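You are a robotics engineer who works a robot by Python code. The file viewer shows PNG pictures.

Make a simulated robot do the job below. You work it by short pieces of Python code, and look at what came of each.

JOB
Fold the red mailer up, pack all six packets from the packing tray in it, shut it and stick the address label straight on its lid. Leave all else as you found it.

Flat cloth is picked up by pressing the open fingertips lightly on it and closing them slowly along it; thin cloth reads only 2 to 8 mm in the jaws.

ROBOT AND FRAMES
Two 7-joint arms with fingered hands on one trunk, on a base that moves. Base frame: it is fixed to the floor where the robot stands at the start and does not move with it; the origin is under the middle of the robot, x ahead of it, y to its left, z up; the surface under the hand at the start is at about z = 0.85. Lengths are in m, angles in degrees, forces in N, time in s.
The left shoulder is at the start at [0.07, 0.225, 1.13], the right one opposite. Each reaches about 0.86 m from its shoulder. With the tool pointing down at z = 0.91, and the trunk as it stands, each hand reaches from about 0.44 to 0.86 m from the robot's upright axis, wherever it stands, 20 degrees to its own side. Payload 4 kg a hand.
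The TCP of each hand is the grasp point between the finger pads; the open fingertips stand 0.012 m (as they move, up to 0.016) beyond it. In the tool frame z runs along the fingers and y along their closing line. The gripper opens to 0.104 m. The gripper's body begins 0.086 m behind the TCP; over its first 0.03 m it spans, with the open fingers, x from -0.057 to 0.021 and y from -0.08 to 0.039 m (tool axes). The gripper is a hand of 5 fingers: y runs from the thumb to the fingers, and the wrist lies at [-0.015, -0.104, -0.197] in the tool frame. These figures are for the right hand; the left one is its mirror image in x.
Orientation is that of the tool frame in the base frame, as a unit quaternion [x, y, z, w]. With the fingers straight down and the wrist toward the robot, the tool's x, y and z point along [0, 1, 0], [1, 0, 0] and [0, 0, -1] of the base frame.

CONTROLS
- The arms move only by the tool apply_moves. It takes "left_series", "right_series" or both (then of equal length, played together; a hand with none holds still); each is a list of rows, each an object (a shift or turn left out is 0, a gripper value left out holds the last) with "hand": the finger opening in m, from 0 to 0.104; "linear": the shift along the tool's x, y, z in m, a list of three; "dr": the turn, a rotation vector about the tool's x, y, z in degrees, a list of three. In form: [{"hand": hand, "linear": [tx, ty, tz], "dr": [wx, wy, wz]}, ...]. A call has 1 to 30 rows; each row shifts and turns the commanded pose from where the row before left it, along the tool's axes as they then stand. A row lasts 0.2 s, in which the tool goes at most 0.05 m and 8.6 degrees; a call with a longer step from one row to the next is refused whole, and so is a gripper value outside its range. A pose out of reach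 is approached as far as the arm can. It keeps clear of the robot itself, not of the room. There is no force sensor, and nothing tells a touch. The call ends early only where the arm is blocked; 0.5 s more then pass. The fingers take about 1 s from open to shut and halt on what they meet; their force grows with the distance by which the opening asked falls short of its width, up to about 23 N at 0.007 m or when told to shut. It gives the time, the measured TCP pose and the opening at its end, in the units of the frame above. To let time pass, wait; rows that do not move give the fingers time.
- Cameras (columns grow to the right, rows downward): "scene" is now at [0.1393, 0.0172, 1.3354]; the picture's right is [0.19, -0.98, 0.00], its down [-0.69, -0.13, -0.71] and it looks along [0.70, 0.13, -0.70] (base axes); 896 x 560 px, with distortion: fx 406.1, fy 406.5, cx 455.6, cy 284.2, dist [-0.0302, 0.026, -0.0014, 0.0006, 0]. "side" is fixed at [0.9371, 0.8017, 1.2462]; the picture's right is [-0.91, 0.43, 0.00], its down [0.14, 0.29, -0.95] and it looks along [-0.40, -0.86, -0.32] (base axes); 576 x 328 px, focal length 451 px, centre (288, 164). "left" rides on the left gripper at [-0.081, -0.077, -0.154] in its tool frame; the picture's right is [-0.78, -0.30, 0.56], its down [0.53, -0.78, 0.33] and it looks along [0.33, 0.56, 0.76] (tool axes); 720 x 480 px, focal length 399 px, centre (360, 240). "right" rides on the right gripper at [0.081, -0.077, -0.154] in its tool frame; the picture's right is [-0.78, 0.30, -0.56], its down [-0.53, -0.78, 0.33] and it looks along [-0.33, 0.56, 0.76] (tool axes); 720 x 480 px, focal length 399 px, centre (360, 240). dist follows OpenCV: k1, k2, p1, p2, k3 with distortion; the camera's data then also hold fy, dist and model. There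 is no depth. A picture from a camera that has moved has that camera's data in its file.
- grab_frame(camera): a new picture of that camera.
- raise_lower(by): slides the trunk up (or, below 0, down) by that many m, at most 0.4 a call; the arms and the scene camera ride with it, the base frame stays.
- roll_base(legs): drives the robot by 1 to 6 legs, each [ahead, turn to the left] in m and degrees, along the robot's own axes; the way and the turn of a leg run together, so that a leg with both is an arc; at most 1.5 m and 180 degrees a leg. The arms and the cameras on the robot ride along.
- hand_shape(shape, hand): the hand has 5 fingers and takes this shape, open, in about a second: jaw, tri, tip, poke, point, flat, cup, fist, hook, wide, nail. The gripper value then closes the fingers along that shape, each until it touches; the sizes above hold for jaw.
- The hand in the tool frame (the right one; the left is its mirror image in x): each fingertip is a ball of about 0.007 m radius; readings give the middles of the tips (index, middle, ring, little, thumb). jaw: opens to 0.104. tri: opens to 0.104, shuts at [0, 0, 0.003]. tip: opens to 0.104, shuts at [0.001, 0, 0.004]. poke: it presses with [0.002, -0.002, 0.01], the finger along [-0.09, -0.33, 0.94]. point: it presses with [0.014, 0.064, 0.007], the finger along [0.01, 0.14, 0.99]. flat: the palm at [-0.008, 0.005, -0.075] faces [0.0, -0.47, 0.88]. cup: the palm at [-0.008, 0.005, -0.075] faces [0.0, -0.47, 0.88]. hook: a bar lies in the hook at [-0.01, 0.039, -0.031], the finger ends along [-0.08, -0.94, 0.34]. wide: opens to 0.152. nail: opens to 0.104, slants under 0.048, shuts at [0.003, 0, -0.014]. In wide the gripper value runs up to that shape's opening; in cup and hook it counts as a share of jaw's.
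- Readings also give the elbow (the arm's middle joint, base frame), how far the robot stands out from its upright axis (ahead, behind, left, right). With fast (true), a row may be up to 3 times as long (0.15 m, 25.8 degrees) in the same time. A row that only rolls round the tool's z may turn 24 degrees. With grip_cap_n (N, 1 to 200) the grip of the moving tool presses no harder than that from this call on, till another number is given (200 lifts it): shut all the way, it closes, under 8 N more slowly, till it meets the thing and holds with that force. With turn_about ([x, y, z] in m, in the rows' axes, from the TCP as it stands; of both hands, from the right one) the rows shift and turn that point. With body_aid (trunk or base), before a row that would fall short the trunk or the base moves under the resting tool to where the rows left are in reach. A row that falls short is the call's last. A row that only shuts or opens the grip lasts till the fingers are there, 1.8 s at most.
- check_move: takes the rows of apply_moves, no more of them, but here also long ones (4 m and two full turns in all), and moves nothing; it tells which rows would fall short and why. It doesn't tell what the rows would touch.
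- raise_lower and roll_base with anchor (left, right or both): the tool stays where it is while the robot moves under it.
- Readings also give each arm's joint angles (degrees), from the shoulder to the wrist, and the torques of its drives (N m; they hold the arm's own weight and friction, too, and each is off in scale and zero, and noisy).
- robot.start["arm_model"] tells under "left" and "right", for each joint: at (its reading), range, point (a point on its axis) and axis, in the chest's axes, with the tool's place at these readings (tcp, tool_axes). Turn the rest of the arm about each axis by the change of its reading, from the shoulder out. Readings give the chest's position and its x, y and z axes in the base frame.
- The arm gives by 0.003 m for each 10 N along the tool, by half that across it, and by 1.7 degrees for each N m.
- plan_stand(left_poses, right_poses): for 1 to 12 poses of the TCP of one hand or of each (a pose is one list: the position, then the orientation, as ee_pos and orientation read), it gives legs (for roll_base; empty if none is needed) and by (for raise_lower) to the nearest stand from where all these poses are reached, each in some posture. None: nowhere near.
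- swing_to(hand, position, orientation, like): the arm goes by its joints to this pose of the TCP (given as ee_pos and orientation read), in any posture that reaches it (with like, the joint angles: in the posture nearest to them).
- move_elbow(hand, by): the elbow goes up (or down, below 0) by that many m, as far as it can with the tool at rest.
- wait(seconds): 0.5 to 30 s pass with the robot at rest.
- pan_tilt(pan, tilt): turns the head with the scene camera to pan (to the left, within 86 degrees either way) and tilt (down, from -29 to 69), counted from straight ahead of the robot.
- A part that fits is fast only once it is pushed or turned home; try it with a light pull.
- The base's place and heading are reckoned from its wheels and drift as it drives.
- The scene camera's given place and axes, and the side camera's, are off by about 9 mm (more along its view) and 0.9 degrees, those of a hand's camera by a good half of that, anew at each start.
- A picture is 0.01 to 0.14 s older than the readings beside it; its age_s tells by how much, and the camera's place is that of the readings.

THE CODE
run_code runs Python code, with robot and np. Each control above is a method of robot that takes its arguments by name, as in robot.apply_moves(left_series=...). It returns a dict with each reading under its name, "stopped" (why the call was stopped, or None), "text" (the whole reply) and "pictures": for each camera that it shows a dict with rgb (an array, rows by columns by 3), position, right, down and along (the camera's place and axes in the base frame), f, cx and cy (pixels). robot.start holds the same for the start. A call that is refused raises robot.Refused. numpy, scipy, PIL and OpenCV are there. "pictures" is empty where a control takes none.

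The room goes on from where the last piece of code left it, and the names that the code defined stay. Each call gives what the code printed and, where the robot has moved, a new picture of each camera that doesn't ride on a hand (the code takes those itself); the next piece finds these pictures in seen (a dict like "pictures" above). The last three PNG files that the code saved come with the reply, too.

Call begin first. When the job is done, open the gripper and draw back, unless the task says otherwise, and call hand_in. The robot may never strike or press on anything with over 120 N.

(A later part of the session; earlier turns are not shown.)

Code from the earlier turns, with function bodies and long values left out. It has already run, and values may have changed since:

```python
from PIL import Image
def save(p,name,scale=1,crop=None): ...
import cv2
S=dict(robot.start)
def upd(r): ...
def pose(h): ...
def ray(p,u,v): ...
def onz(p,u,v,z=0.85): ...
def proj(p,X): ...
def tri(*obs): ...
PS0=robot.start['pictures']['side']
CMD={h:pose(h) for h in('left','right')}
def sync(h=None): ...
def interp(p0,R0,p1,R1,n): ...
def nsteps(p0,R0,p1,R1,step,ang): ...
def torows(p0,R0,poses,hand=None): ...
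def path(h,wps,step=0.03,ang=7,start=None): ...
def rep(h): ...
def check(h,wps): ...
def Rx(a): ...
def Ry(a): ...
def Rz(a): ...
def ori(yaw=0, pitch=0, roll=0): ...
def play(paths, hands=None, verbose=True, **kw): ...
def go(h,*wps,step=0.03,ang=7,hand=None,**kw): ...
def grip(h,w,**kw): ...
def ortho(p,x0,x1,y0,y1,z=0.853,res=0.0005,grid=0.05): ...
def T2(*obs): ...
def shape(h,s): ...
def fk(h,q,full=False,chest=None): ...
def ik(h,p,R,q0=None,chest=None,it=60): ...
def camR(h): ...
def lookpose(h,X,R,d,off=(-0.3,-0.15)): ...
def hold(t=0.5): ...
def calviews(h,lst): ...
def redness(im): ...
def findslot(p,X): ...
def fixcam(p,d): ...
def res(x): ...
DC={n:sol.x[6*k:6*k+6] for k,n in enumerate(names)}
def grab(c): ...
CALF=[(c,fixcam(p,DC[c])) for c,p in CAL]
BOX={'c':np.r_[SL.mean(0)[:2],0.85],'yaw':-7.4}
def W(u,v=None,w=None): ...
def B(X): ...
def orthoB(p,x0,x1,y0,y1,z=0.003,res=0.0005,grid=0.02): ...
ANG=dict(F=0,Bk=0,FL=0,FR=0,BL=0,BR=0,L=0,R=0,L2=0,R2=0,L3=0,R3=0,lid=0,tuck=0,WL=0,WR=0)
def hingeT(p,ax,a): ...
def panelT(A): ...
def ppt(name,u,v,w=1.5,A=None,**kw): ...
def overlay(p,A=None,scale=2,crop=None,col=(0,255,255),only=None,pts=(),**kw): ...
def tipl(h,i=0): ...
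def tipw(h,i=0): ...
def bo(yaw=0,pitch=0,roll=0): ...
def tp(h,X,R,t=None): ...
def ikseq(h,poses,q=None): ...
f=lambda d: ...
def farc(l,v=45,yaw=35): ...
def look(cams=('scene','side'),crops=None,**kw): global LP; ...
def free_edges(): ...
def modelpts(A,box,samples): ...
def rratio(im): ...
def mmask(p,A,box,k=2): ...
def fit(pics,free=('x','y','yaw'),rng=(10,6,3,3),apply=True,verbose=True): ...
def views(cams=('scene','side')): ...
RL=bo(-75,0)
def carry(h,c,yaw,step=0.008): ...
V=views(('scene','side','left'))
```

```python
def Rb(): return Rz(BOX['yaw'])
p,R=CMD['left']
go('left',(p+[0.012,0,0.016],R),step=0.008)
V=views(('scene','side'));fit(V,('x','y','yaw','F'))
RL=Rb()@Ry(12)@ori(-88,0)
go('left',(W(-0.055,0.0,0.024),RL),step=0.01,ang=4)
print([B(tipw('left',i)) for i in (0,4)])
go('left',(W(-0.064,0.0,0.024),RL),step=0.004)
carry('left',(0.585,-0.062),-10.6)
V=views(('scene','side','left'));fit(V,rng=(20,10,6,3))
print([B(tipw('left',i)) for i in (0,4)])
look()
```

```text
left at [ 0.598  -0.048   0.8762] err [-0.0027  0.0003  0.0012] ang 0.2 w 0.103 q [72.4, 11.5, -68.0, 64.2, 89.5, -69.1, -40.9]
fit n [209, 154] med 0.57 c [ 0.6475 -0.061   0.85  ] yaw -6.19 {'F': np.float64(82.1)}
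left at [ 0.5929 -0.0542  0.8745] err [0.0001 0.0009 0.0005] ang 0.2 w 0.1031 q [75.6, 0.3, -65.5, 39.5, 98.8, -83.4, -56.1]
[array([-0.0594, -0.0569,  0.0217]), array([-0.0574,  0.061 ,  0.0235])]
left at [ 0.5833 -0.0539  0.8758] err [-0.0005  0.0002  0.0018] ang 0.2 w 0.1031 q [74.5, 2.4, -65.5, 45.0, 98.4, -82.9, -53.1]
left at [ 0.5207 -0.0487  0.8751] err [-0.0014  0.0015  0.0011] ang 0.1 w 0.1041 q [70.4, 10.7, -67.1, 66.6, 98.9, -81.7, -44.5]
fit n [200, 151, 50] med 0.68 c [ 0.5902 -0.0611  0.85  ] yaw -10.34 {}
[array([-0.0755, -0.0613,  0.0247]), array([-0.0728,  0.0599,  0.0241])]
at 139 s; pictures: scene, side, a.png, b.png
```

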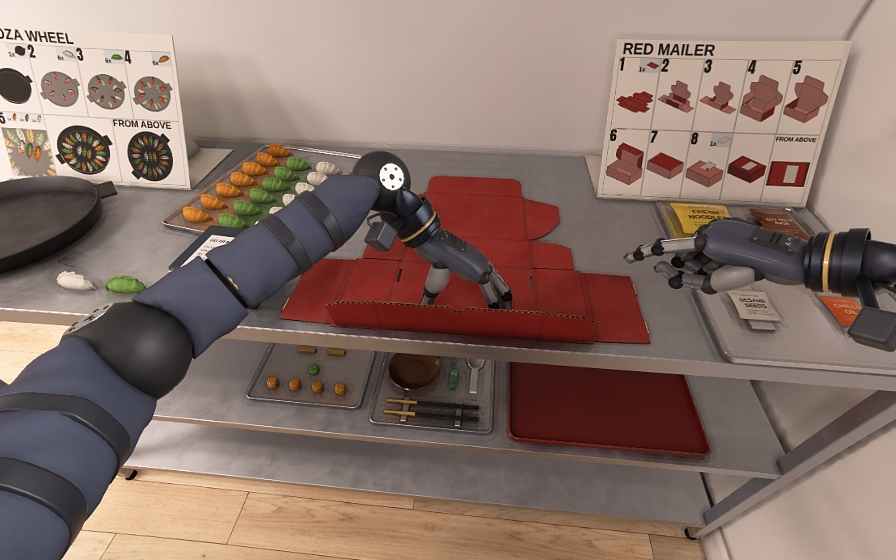

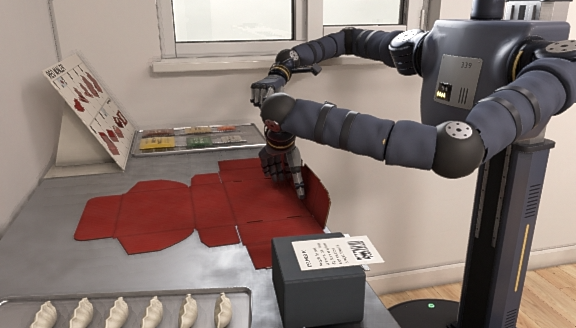

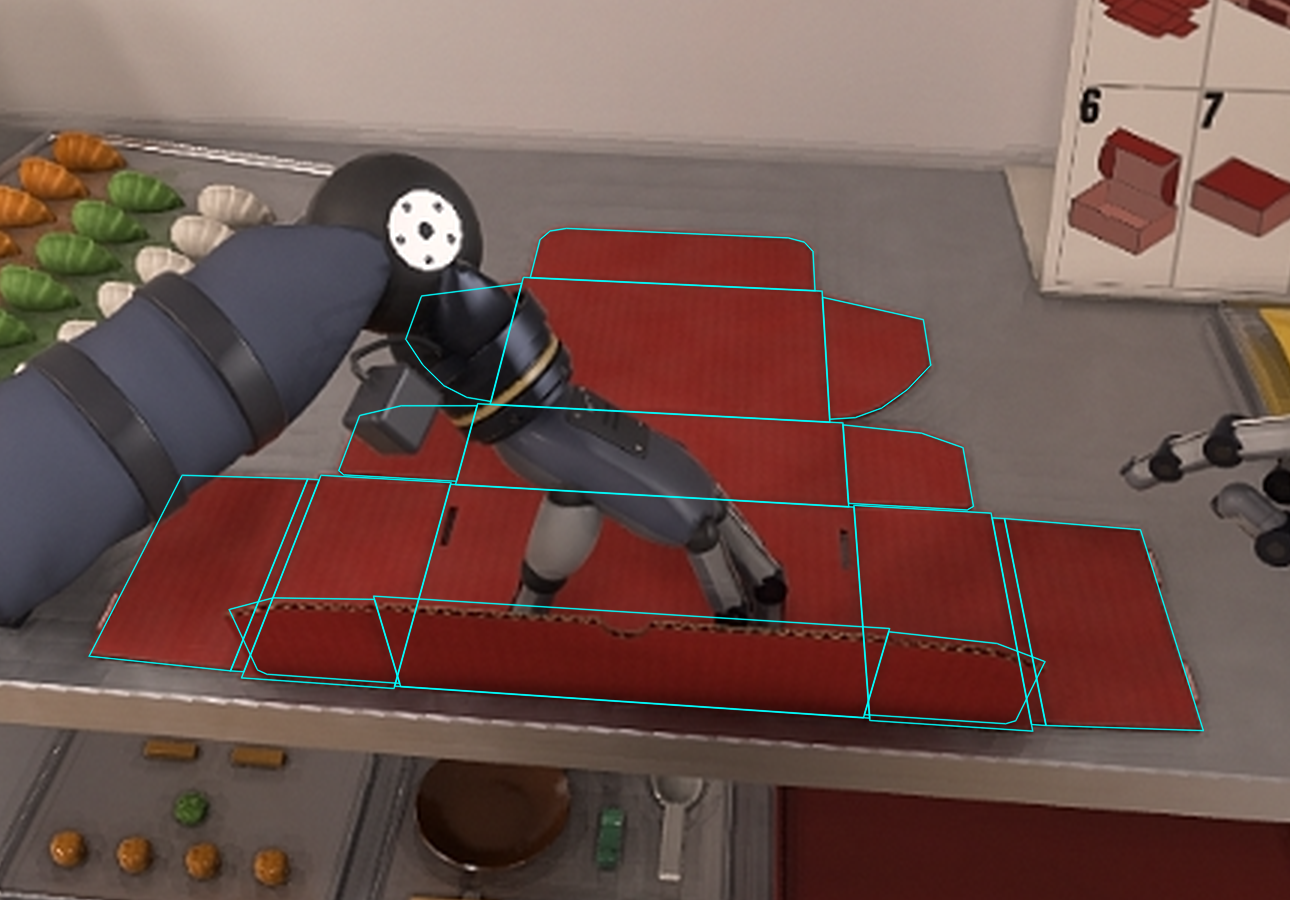

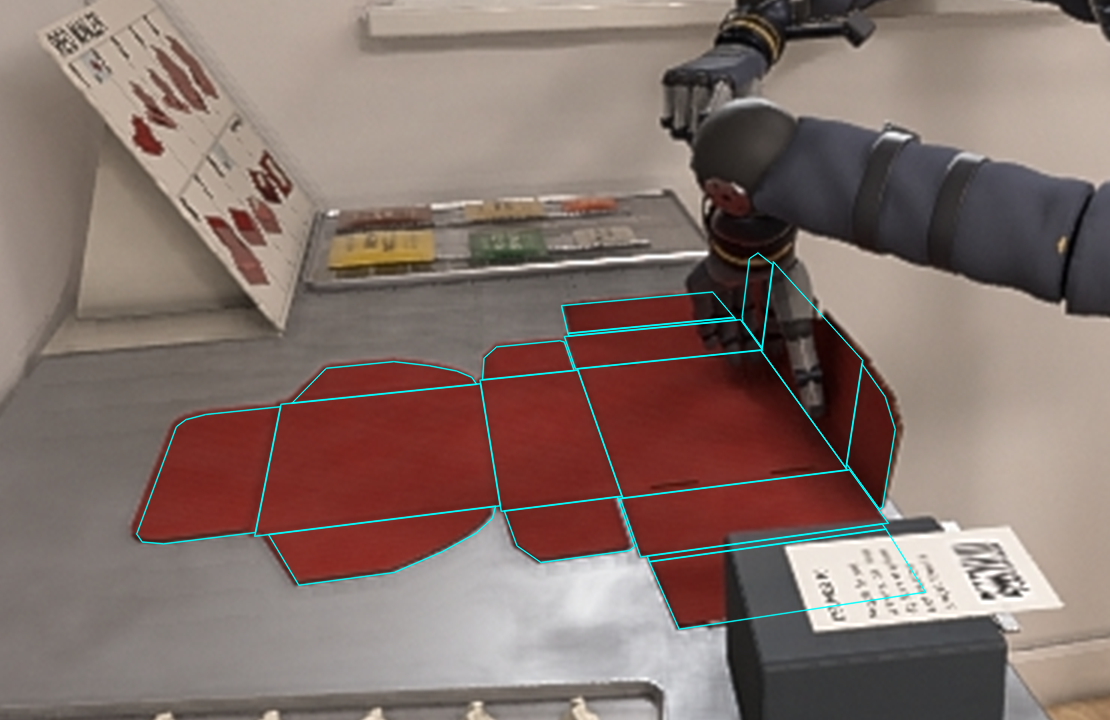

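```python
RL=bo(-82,0)
go('left',(W(-0.03,0.0,0.03),RL),(W(0.038,0.035,0.03),RL),step=0.02)
V=views(('scene','side'));fit(V,('x','y','yaw','F'))
go('left',(W(0.038,0.035,0.003),RL),step=0.006);print(S['left_joint torques'],[round(B(tipw('left',i))[2],4) for i in range(5)])
wps=[tp('right',W(-0.14,-0.05,0.13),bo(45,30)),tp('right',W(-0.125,0.0,0.08),bo(45,35))]+farc([(70,62,38)],v=25,yaw=45)
arc=farc([(85,62,35),(95,62,31),(105,62,27),(113,62,24),(120,62,22),(128,62,20),(135,62,18),(141,62,17)],v=25,yaw=45)
t=check('right',wps+arc);print(t[:300])
if t.startswith('every'):
    go('right',*wps);go('right',*arc,step=0.008,ang=4)
    V=views(('scene','side','left'));fit(V[:1],('x','y','yaw'))
    save(overlay(V[2],F=137),'c.png')
    go('right',*farc([(120,62,22),(105,62,27),(90,62,33),(70,62,39)],v=25,yaw=45),step=0.012,ang=5)
    go('left',(W(0.038,0.035,0.02),RL),step=0.006)
    ANG['F']=90;V=views(('scene','side','left'));fit(V,('x','y','yaw','F'));look()
```

```text
left at [ 0.6359 -0.0338  0.8809] err [ 0.002  -0.0003  0.0009] ang 0.4 w 0.102 q [75.1, 4.9, -63.7, 45.3, 93.4, -76.4, -59.3]
fit n [218, 167] med 0.50 c [ 0.5899 -0.0608  0.85  ] yaw -10.42 {'F': np.float64(80.2)}
left at [ 0.6329 -0.0342  0.862 ] err [-0.0007 -0.001   0.009 ] ang 1.2 w 0.1015 q [73.8, 5.3, -65.4, 44.9, 95.0, -73.7, -61.3]
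[14.36, 0.25, 2.01, 1.93, -0.47, -0.12, -0.22] [np.float64(0.0109), np.float64(0.0102), np.float64(0.0132), np.float64(0.0316), np.float64(0.0092)]
right hand would fall short: row 1, 2 (row 1: joint 4 at its end (1 is at the shoulder); short by 0.059 m and 2.0 degrees; another posture of the arm reaches the last pose; with body_aid the robot looks for a place from which the rows are in reach)
right fingertips at the last pose, as now bent (bas
at 142 s; pictures: scene, side
```

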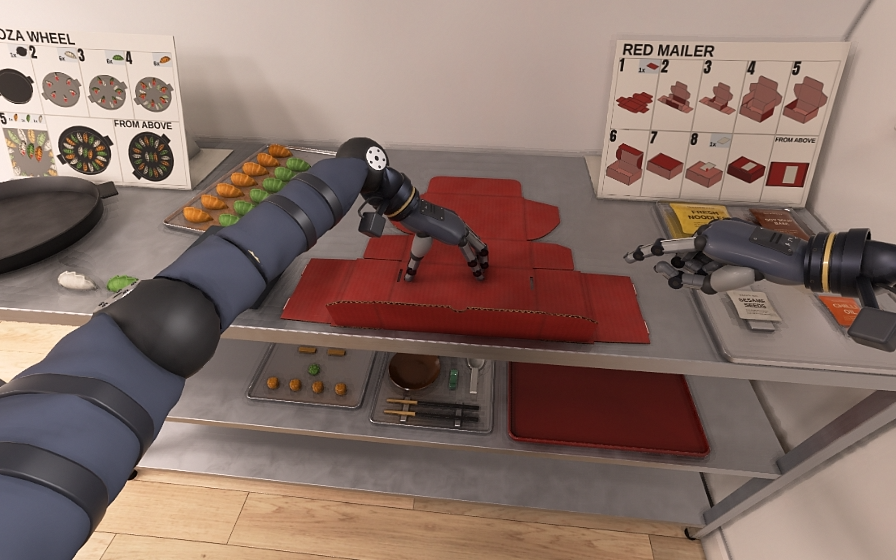

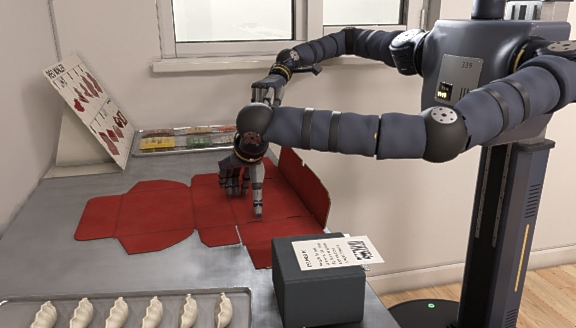

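```python
wps=[tp('right',W(-0.125,-0.06,0.13),bo(70,30)),tp('right',W(-0.125,0.025,0.085),bo(58,35))]+farc([(70,62,38)],v=25,yaw=48)
arc=farc([(85,62,35),(95,62,31),(105,62,27),(113,62,24),(120,62,22),(128,62,20),(135,62,18),(141,62,17)],v=25,yaw=45)
t=check('right',wps+arc);print(t[:300])
if t.startswith('every'):
    go('right',*wps);go('right',*arc,step=0.008,ang=4)
    V=views(('scene','side','left'));ANG['F']=137;fit(V[:1],('x','y','yaw'))
    save(overlay(V[2],F=137),'c.png')
    go('right',*farc([(120,62,22),(105,62,27),(90,62,33),(70,62,39)],v=25,yaw=47),step=0.012,ang=5)
    go('left',(W(0.038,0.035,0.02),RL),step=0.006)
    ANG['F']=90;V=views(('scene','side','left'));fit(V,('x','y','yaw','F'));look()
```

```text
every row is in reach
right fingertips at the last pose, as now bent (base frame): [[0.56, -0.031, 0.897], [0.505, -0.098, 0.932], [0.51, -0.112, 0.937], [0.516, -0.124, 0.94], [0.527, -0.049, 0.914]]
right at [ 0.4582 -0.0583  0.8687] err [-0.0013  0.001   0.0005] ang 0.3 w 0.0001 q [19.3, 48.9, -50.0, 132.7, 0.3, -36.1, 47.2]
right at [ 0.5176 -0.0742  0.8828] err [-0.0019  0.0024  0.0038] ang 0.8 w 0.0001 q [45.2, 44.2, -55.3, 122.5, 35.4, -58.7, 34.0]
fit n [168] med 0.32 c [ 0.5904 -0.0611  0.85  ] yaw -10.46 {}
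right at [ 0.4577 -0.0584  0.8675] err [-0.0021  0.0002  0.0002] ang 0.2 w 0.0001 q [16.5, 47.5, -48.0, 132.8, -1.6, -35.9, 46.5]
left at [ 0.6335 -0.0326  0.8715] err [-0.0007  0.001   0.0015] ang 0.3 w 0.098 q [74.8, 5.1, -65.4, 45.1, 94.5, -75.1, -60.0]
fit n [177, 163, 67] med 0.63 c [ 0.5899 -0.0605  0.85  ] yaw -10.67 {'F': np.float64(99.2)}
at 153 s; pictures: scene, side, c.png, a.png, b.png
```

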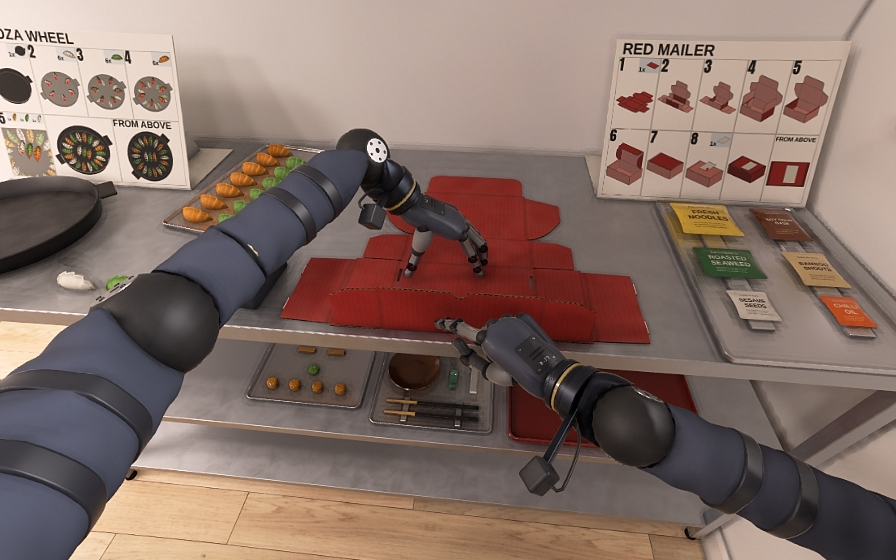

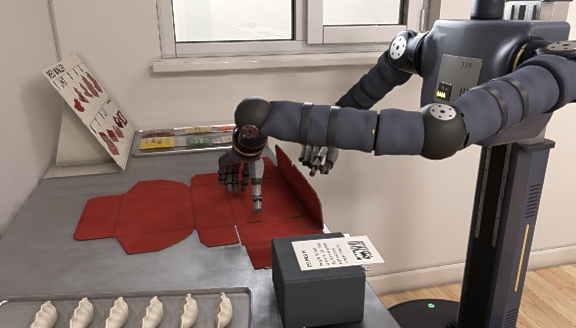

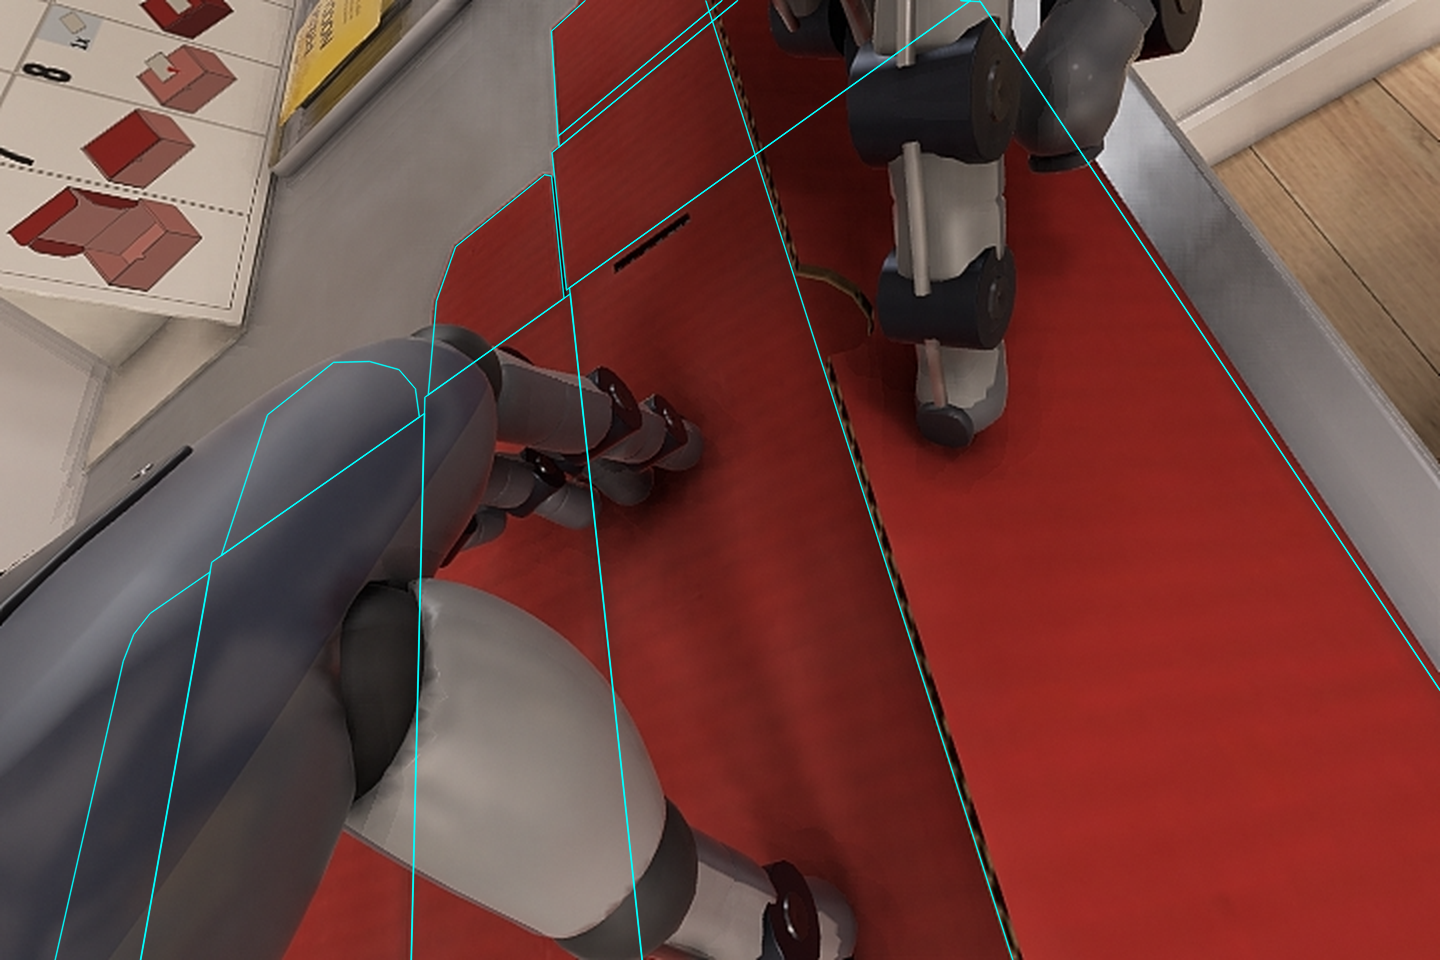

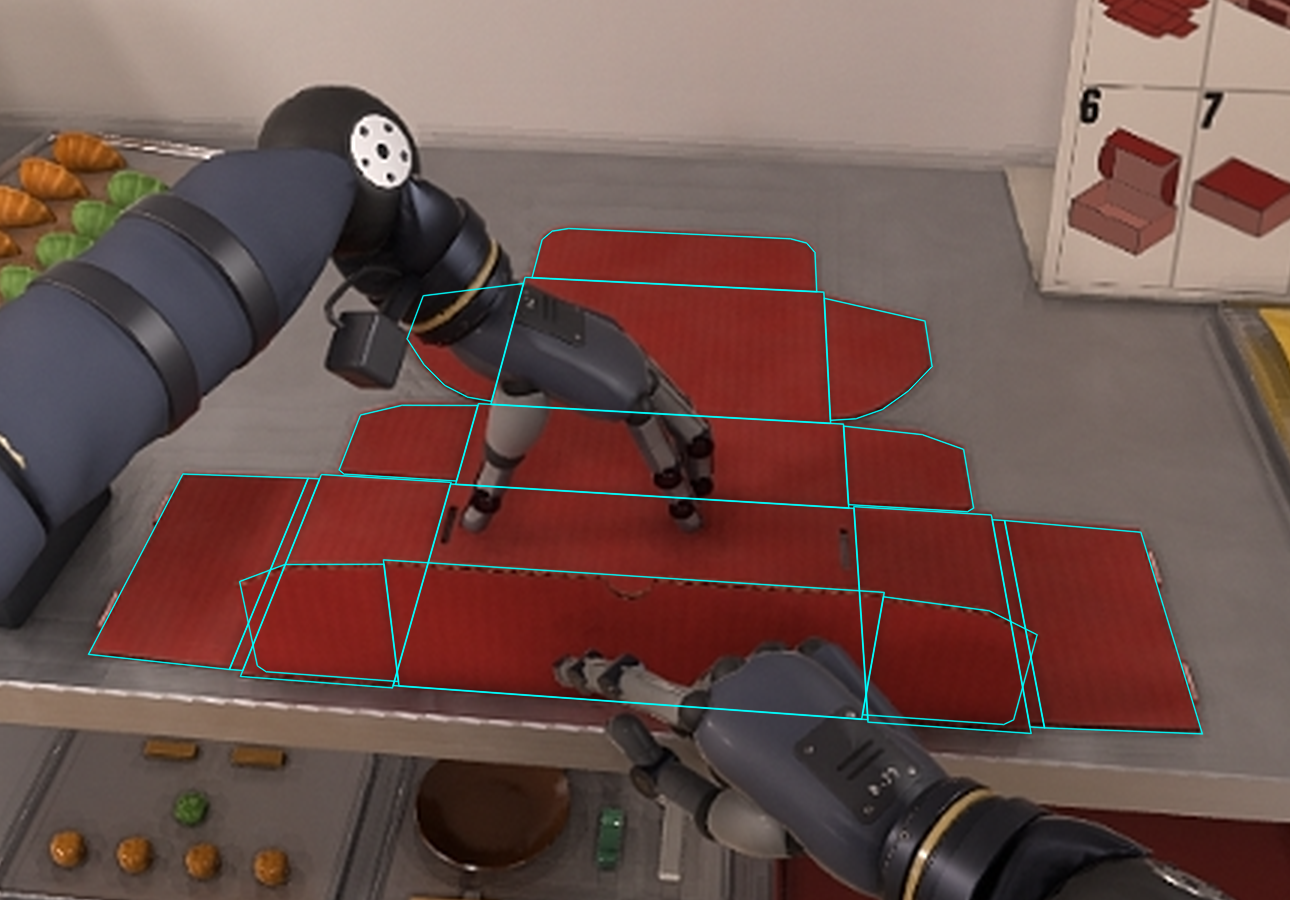

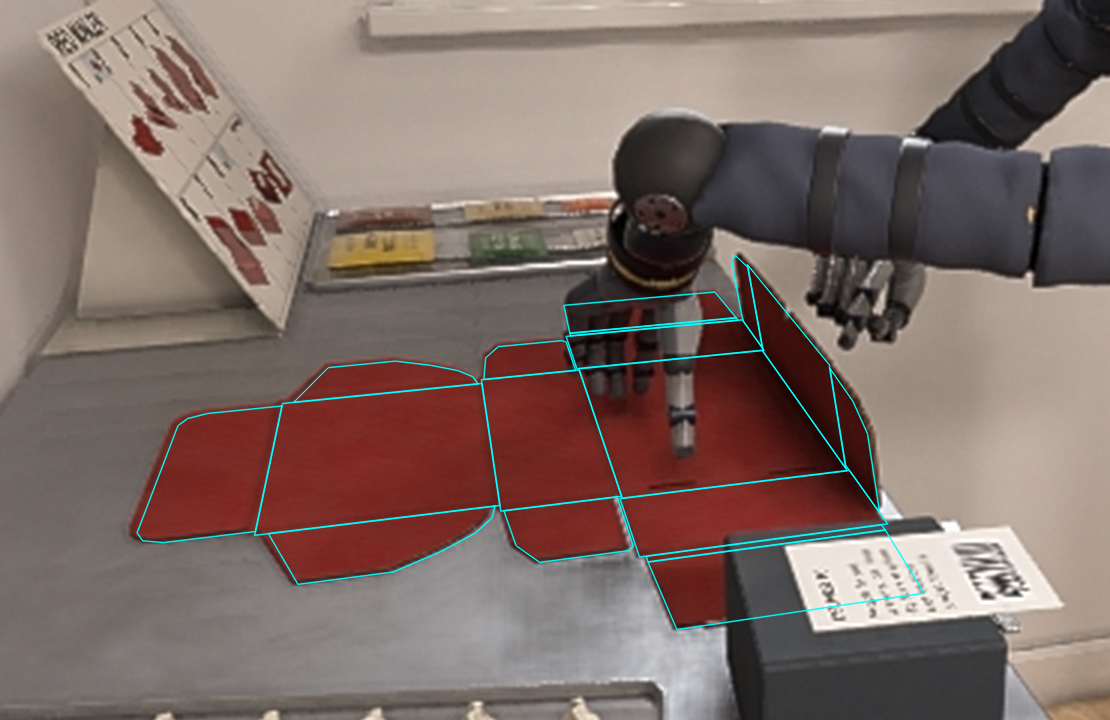

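```python
go('left',(W(0.03,0.06,0.12),RL),(W(0.0,0.27,0.2),bo(-45,5)))
go('right',tp('right',W(-0.125,0.025,0.1),bo(60,35)),tp('right',W(-0.09,-0.03,0.16),bo(75,25)))
# side view: tool x towards the head camera
cam=np.array(grab('scene')['position'])
Rs=Rz(-10)@Ry(35)@ori(90,15)
ps=np.array([0.42,0.03,1.08])
print(Rs[:,0],(cam-ps)/np.linalg.norm(cam-ps))
print(check('right',[(ps,Rs)])[:200])
Rt=Rz(-10)@Ry(-50)@ori(90,37)
pt=np.array([0.45,0.05,1.07])
print(check('right',[(ps,Rs),(pt,Rt)])[:200])
```

```text
left at [0.6396 0.205  1.0509] err [-0.0002  0.0002  0.0009] ang 0.3 w 0.0997 q [82.4, 41.6, -56.3, 74.9, 94.5, -77.7, -25.1]
right at [ 0.4826 -0.1293  0.9845] err [-0.0013  0.0024  0.0009] ang 0.1 w 0.0001 q [71.4, 67.6, -70.4, 119.9, 105.5, -36.0, -23.1]
[-0.8067  0.1422  0.5736] [-0.7421 -0.0987  0.6629]
every row is in reach
right fingertips at the last pose, as now bent (base frame): [[0.429, 0.089, 1.1], [0.456, 0.0, 1.118], [0.469, -0.005, 1.113], [0.481, -0.009, 1.109], [0.429, 0.051, 1.117]]
every row is in reach
right fingertips at the last pose, as now bent (base frame): [[0.422, 0.105, 1.082], [0.418, 0.013, 1.104], [0.424, 0.008, 1.116], [0.43, 0.003, 1.128], [0.411, 0.064, 1.081]]
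at 158 s; pictures: scene, side
```

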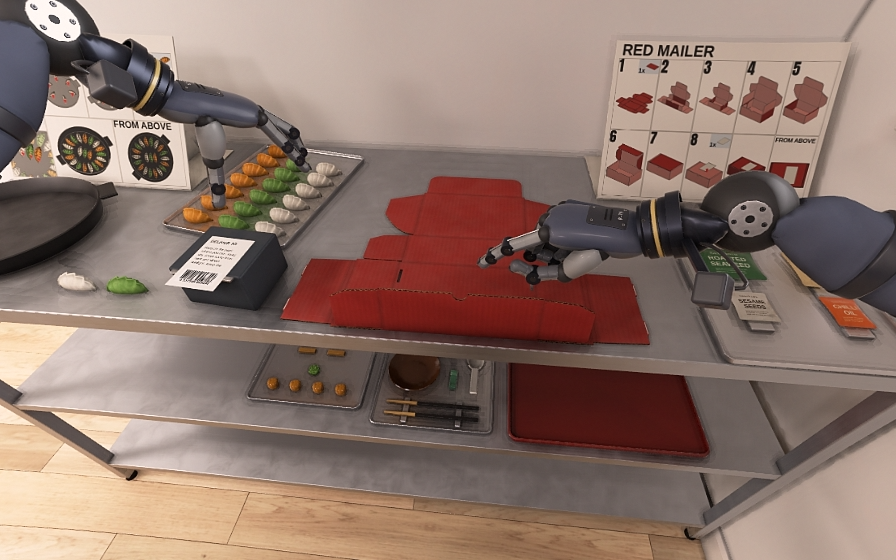

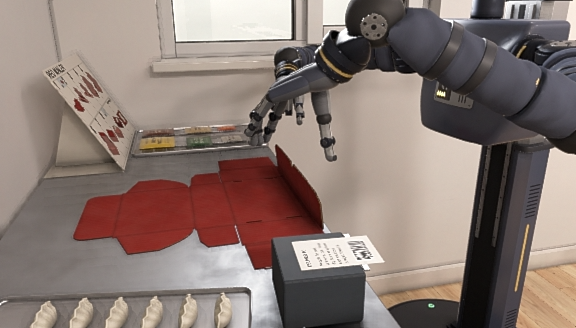

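```python
V=views();fit(V,('x','y','yaw','F'))
SH=[('point',None),('poke',None),('flat',None),('jaw',0.104),('jaw',0.0),('tip',0.03),('hook',0.104),('cup',0.104)]
HS={}
def survey(tag):
    for s,w in SH:
        if S['right_shape']!=s: shape('right',s)
        if w is not None: grip('right',w)
        hold(0.5)
        HS[(tag,s,w)]=(grab('scene'),pose('right'),np.array(S['right_fingertips']))
go('right',(ps,Rs));survey('side')
go('right',(pt,Rt));survey('top')
def toolview(key,o,ex,ey,rng,res=0.0005):
    p,(P,R),tips=HS[key]
    a=np.arange(rng[0],rng[1],res);b=np.arange(rng[2],rng[3],res);A,Bq=np.meshgrid(a,b)
    X=np.array(o)+A.reshape(-1,1)*np.array(ex)+Bq.reshape(-1,1)*np.array(ey)
    uv=proj(p,P+X@R.T).reshape(A.shape+(2,)).astype(np.float32)
    im=cv2.remap(np.ascontiguousarray(p['rgb']),uv[...,0],uv[...,1],cv2.INTER_CUBIC)
    im=(255*(im/255.)**0.7).astype(np.uint8)
    return im,a,b
def gridim(im,a,b,sa=1,res=0.0005):
    for ga in np.arange(np.ceil(a[0]/0.02)*0.02,a[-1],0.02):
        for gb in np.arange(np.ceil(b[0]/0.02)*0.02,b[-1],0.02):
            cv2.drawMarker(im,(int(round((ga-a[0])/res)),int(round((gb-b[0])/res))),(0,255,255),cv2.MARKER_CROSS,5,1)
            cv2.putText(im,'%d'%round(gb*1000),(0,int((gb-b[0])/res)+4),0,0.35,(255,255,0),1)
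        cv2.putText(im,'%d'%round(sa*ga*1000),(int((ga-a[0])/res)-12,10),0,0.35,(255,255,0),1)
    return im
ims=[gridim(*toolview(('side',s,w),(0.008,0,0),(0,-1,0),(0,0,1),(-0.12,0.1,-0.16,0.025)),sa=-1) for s,w in SH]
save(np.vstack([np.hstack(ims[:4]),np.hstack(ims[4:])]),'a.png',1.1)
save(gridim(*toolview(('side','flat',None),(0.0,0,0),(0,-1,0),(0,0,1),(-0.12,0.3,-0.3,0.025)),sa=-1),'b.png',1.3)
ims=[gridim(*toolview(('top',s,w),(0,0.03,-0.085),(0,-0.8,-0.6),(1,0,0),(-0.12,0.26,-0.08,0.13)),sa=-1) for s,w in [SH[0],SH[2],SH[3],SH[6]]]
save(np.vstack([np.hstack(ims[:2]),np.hstack(ims[2:])]),'c.png',1.2)
```

```text
fit n [199, 183] med 0.44 c [ 0.5908 -0.061   0.85  ] yaw -10.63 {'F': np.float64(98.6)}
right at [0.4203 0.0324 1.0787] err [ 0.0003  0.0024 -0.0013] ang 0.6 w 0.0001 q [83.9, 33.9, -69.2, 99.7, 126.5, -62.0, -2.0]
right w 0.1041
right w 0.0
right w 0.0293
right w 0.04
right w 0.0588
right at [0.4497 0.0513 1.0699] err [-0.0003  0.0013 -0.0001] ang 0.2 w 0.059 q [75.4, 43.1, -71.3, 132.3, 47.2, -30.7, -11.3]
right w 0.0968
right w 0.0
right w 0.0301
right w 0.0399
right w 0.0599
at 201 s; pictures: scene, side, a.png, b.png, c.png
```

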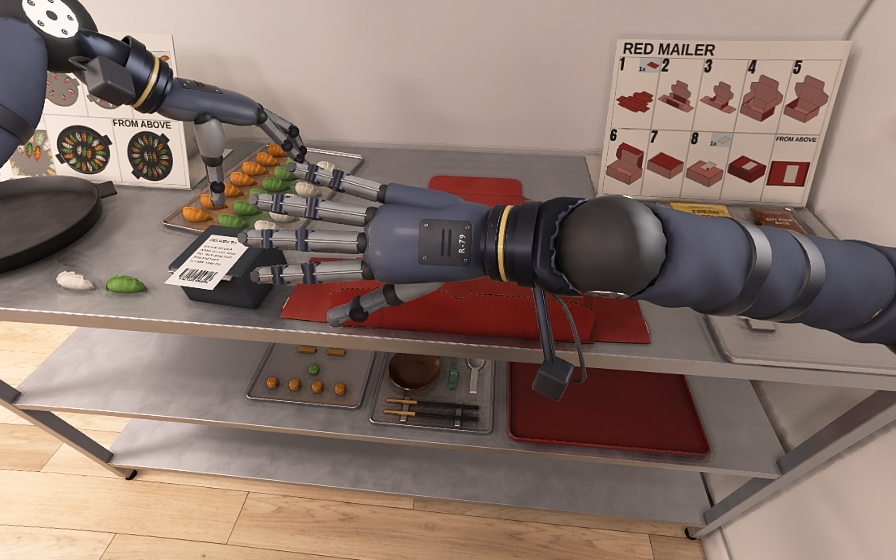

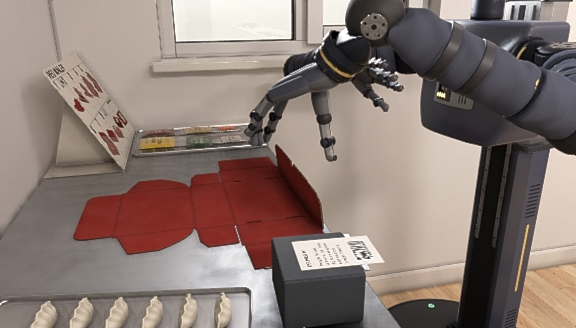

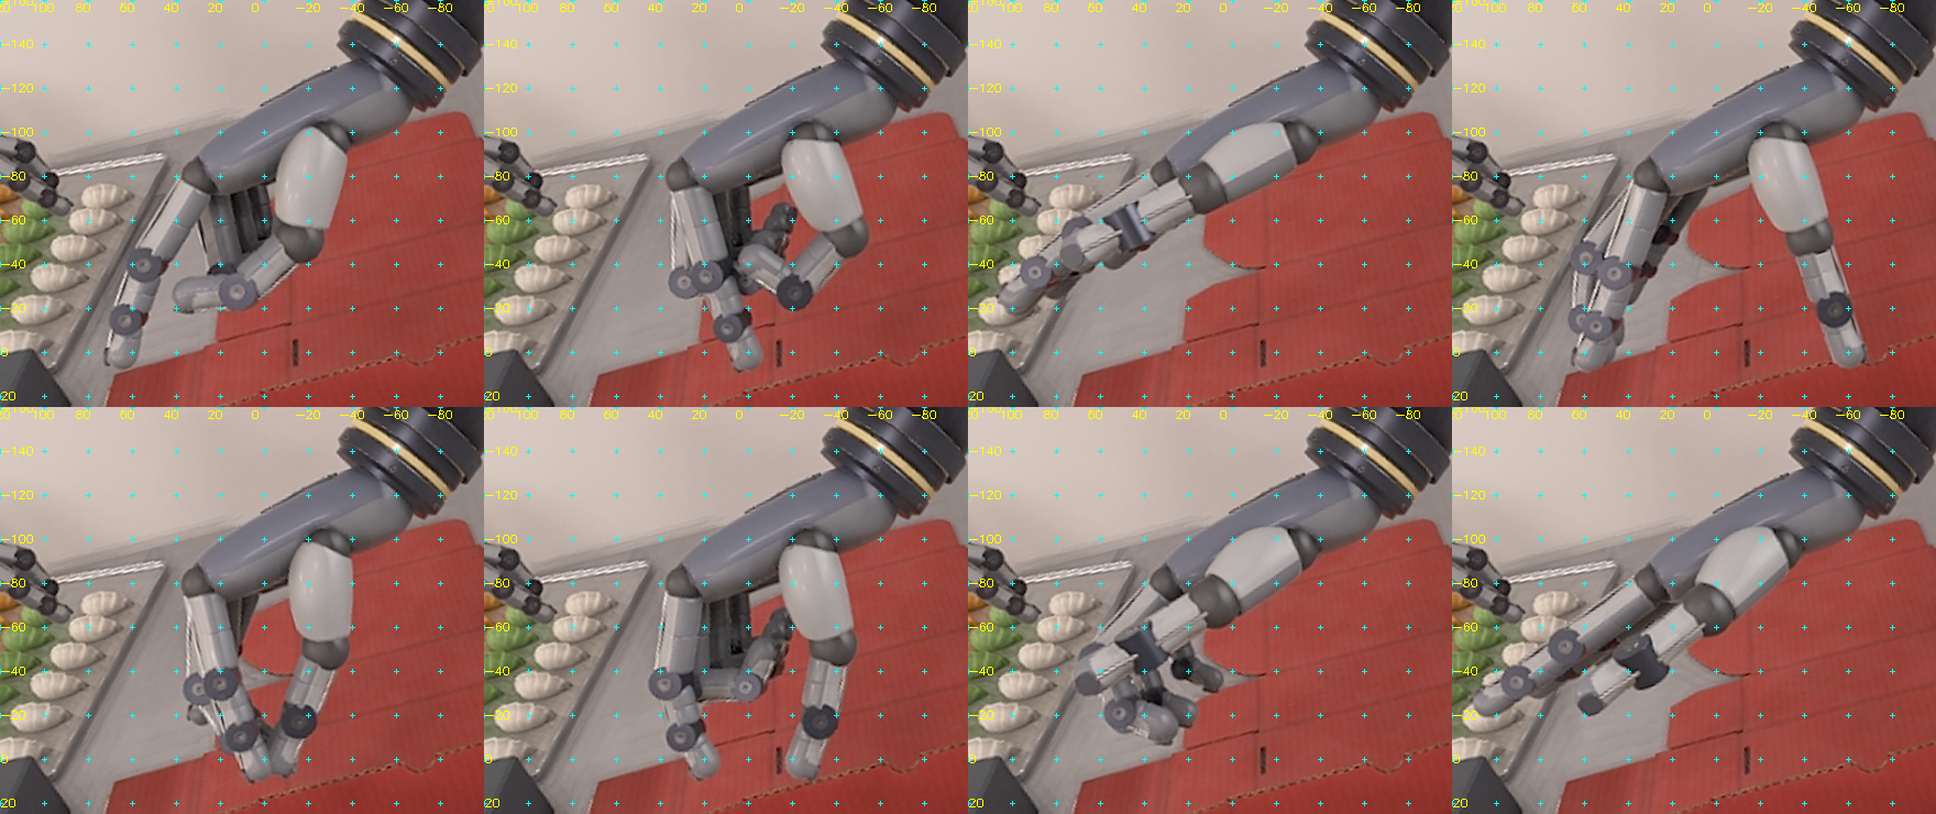

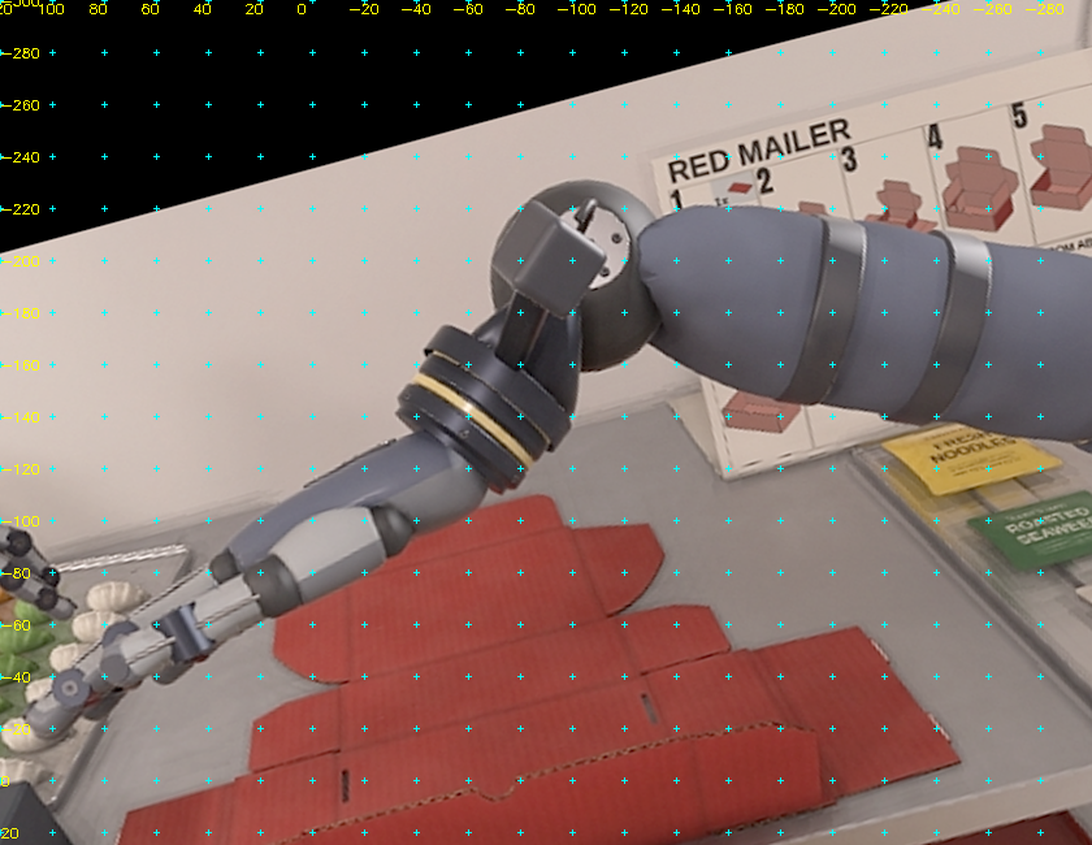

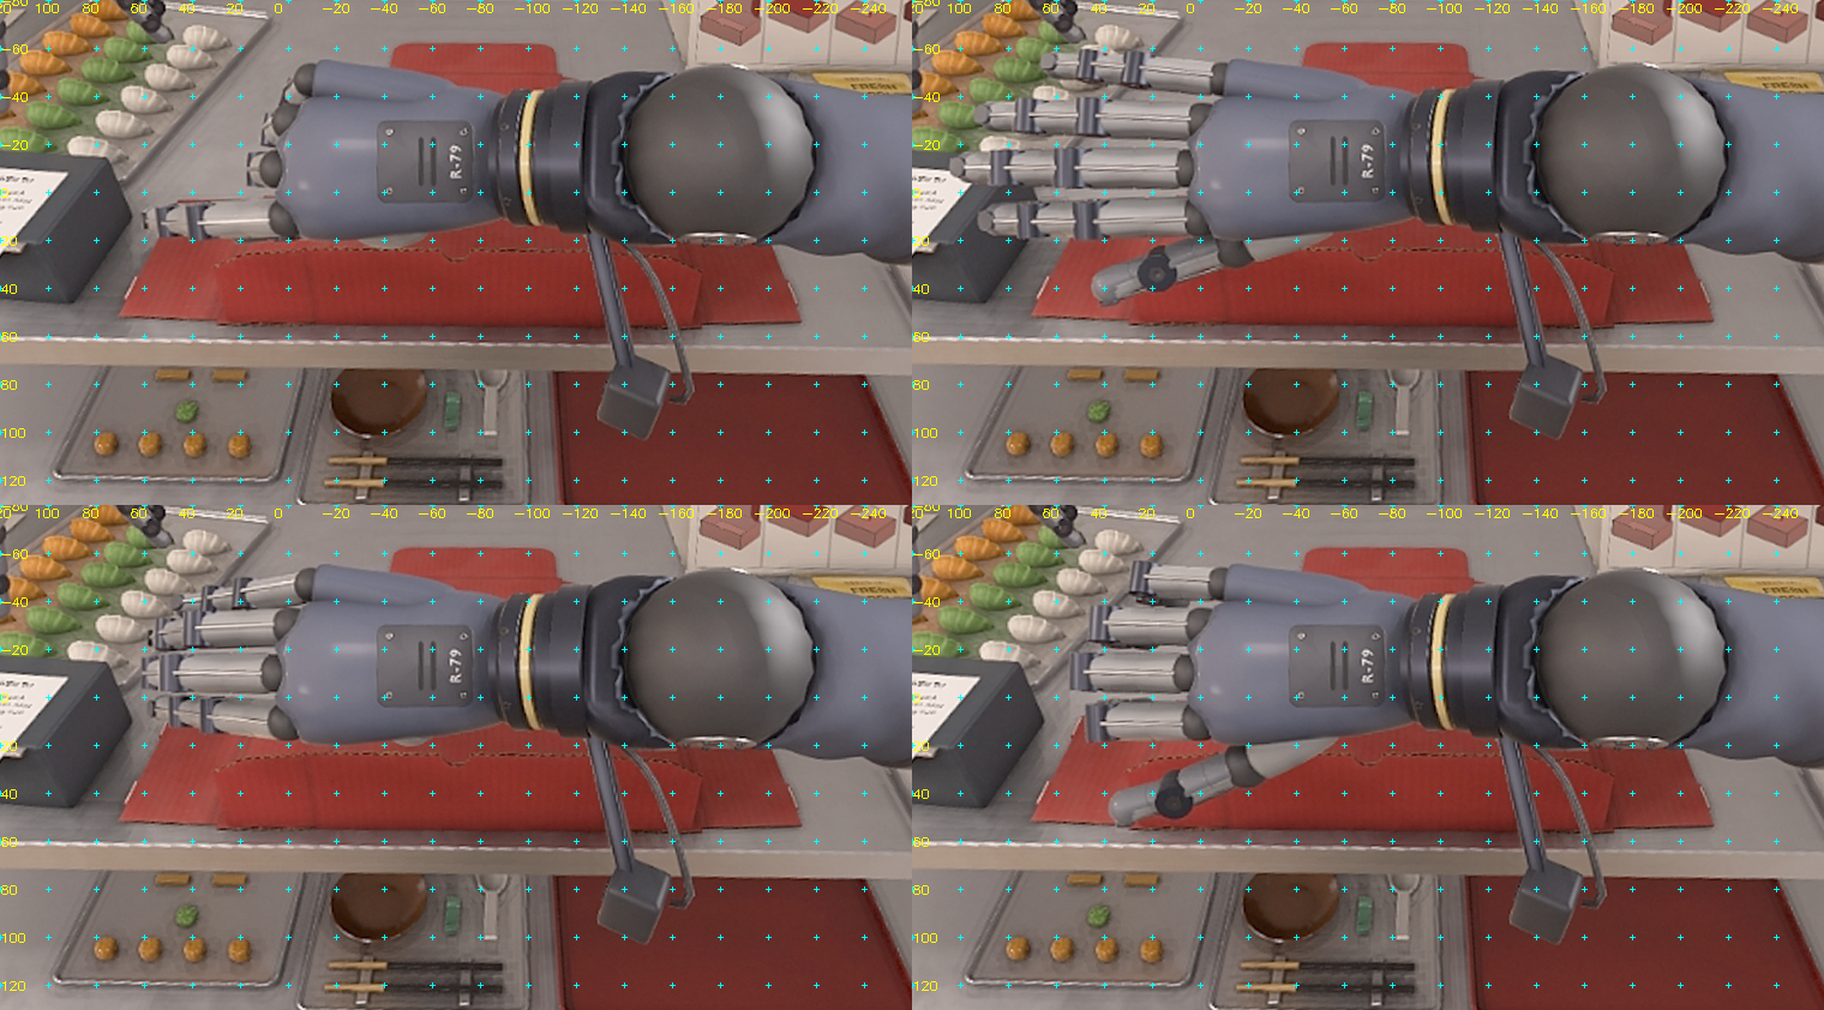

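```python
MCP=np.array([[11,30,-80],[-10,31,-80],[-30,28,-82],[-47,21,-86]],float)
LNK=np.array([[46,25,16],[52,28,17],[49,26,16],[38,21,15]],float)
from scipy.optimize import brentq
def finger(i,tip):
    m=MCP[i];d=tip-m;D=np.linalg.norm(d);L=LNK[i];e1=d/D
    e2=np.cross([-1,0,0],e1)*-1;e2/=np.linalg.norm(e2)   # flexion side
    if e2@np.array([0,-e1[2],e1[1]])<0: e2=-e2
    def ch(a):
        an=np.array([0,a,1.6*a]);return np.cumsum(np.stack([L*np.cos(an),L*np.sin(an)],1),0)
    a=0 if D>=L.sum() else (2.0 if np.linalg.norm(ch(2.0)[-1])>D else brentq(lambda a:np.linalg.norm(ch(a)[-1])-D,0,2.0))
    c=ch(a);ph=np.arctan2(c[-1,1],c[-1,0]);c=c@np.array([[np.cos(ph),-np.sin(ph)],[np.sin(ph),np.cos(ph)]])
    P=[m]+[m+x*e1+y*e2 for x,y in c];P[-1]=tip;return P
THUMB={'point':[(14,-16,-50),(17,12,-27)],'poke':[(12,-44,-52),(12,-21,-28)],'flat':[(27,12,-72),(36,40,-56)],'hook':[(30,8,-68),(42,35,-50)],'cup':[(34,0,-66),(48,30,-46)],'fist':[(14,-16,-50),(17,10,-27)]}
def handmodel(shape,tips):
    tips=np.array(tips)*1000;C=[]
    def cap(a,b,r0,r1,tag,skip0=False):
        a,b=np.array(a,float),np.array(b,float);n=max(1,int(np.ceil(np.linalg.norm(b-a)/(0.9*min(r0,r1)))))
        for k in range(1 if skip0 else 0,n+1): C.append((*(a+(b-a)*k/n),r0+(r1-r0)*k/n,tag))
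    for i in range(4):
        P=finger(i,tips[i]);cap(P[0],P[1],9,8.5,10+i);cap(P[1],P[2],8.5,7.5,10+i,True);cap(P[2],P[3],7.5,7,i,True)
    if shape in THUMB: m,ip=THUMB[shape]
    else:
        t=(-tips[4][1]-7)/52;m=(4,-30-13*t-5*np.sin(np.pi*min(t,1)),-50);ip=(2,-14-40*t,-17-3*t)
    cap((8,-30,-97),(np.array((8,-30,-97))+m)/2,12,14,14);cap((np.array((8,-30,-97))+m)/2,m,14,11,14,True);cap(m,ip,10,9,14,True);cap(ip,tips[4],8.5,7.5,4,True)
    for x0,x1 in[(9,1),(-8,-9),(-25,-20),(-43,-30)]:
        cap((x0,20,-87),((x0+x1)/2,-15,-102),11,14,20);cap(((x0+x1)/2,-15,-102),(x1,-50,-116),14,15,20,True)
    for a in np.arange(0,6.28,0.6):
        for c in[(-15,-60,-134),(-15,-72,-151)]: C.append((*(np.array(c)+20*(np.cos(a)*np.array([1,0,0])+np.sin(a)*np.array([0,0.8,-0.6]))),12,21))
    C.append((-15,-85,-172,30,21));C.append((-15,-104,-197,38,22));C.append((88,-84,-163,19,23));cap((15,-74,-158),(75,-82,-162),7,7,23)
    C=np.array(C);C[:,:4]/=1000;return C
HM={}
for s,w in SH: HM[(s,w)]=handmodel(s,HS[('side',s,w)][2])
def hm(h,key=None):
    sg=np.array([1,1,1] if h=='right' else [-1,1,1])
    if key is None: C=handmodel(S[h+'_shape'],np.array(S[h+'_fingertips'])*sg)
    elif isinstance(key,str): C=[v for k,v in HM.items() if k[0]==key][0].copy()
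    elif key in HM: C=HM[key].copy()
    else:
        s,w=key;a=np.clip(w/0.104,0,1);t=(1-a)*HS[('side','jaw',0.0)][2]+a*HS[('side','jaw',0.104)][2]
        if s=='tip': t[1:4]=HS[('side','tip',0.03)][2][1:4];t[0,0]=0.001
        if s=='tri': t[2:4]=HS[('side','tip',0.03)][2][2:4]
        C=handmodel(s,t)
    C[:,:3]*=sg;return C
def drawhand(im,p,C,ps,scale=1,col=(0,255,0)):
    X=ps[0]+C[:,:3]@ps[1].T;d=(X-p['position'])@p['along'];k=d>0.03
    uv=(proj(p,X[k])+0.5)*scale-0.5
    for (u,v),r in zip(uv,C[k,3]/d[k]*p['f']*scale):
        if abs(u)<5000 and abs(v)<5000: cv2.circle(im,(int(u),int(v)),int(r),col,1,cv2.LINE_AA)
    return im
ims=[]
for key in [('side','point',None),('side','poke',None),('side','tip',0.03),('top','flat',None)]:
    p,ps_,tips=HS[key];im=np.array(Image.fromarray(p['rgb']).resize((896*2,560*2),Image.LANCZOS))
    ims.append(drawhand(im,p,handmodel(key[1],tips),ps_,2)[(0 if key[0]=='side' else 250):(600 if key[0]=='side' else 850),450:1400])
save(np.vstack([np.hstack(ims[:2]),np.hstack(ims[2:])]),'a.png')
save(CALF[7][1],'b.png',5,(150,200,330,330));save(fixcam(PS0,DC['side']),'c.png',6,(250,220,400,328))
```

```text
at 201 s; pictures: a.png, b.png, c.png
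```

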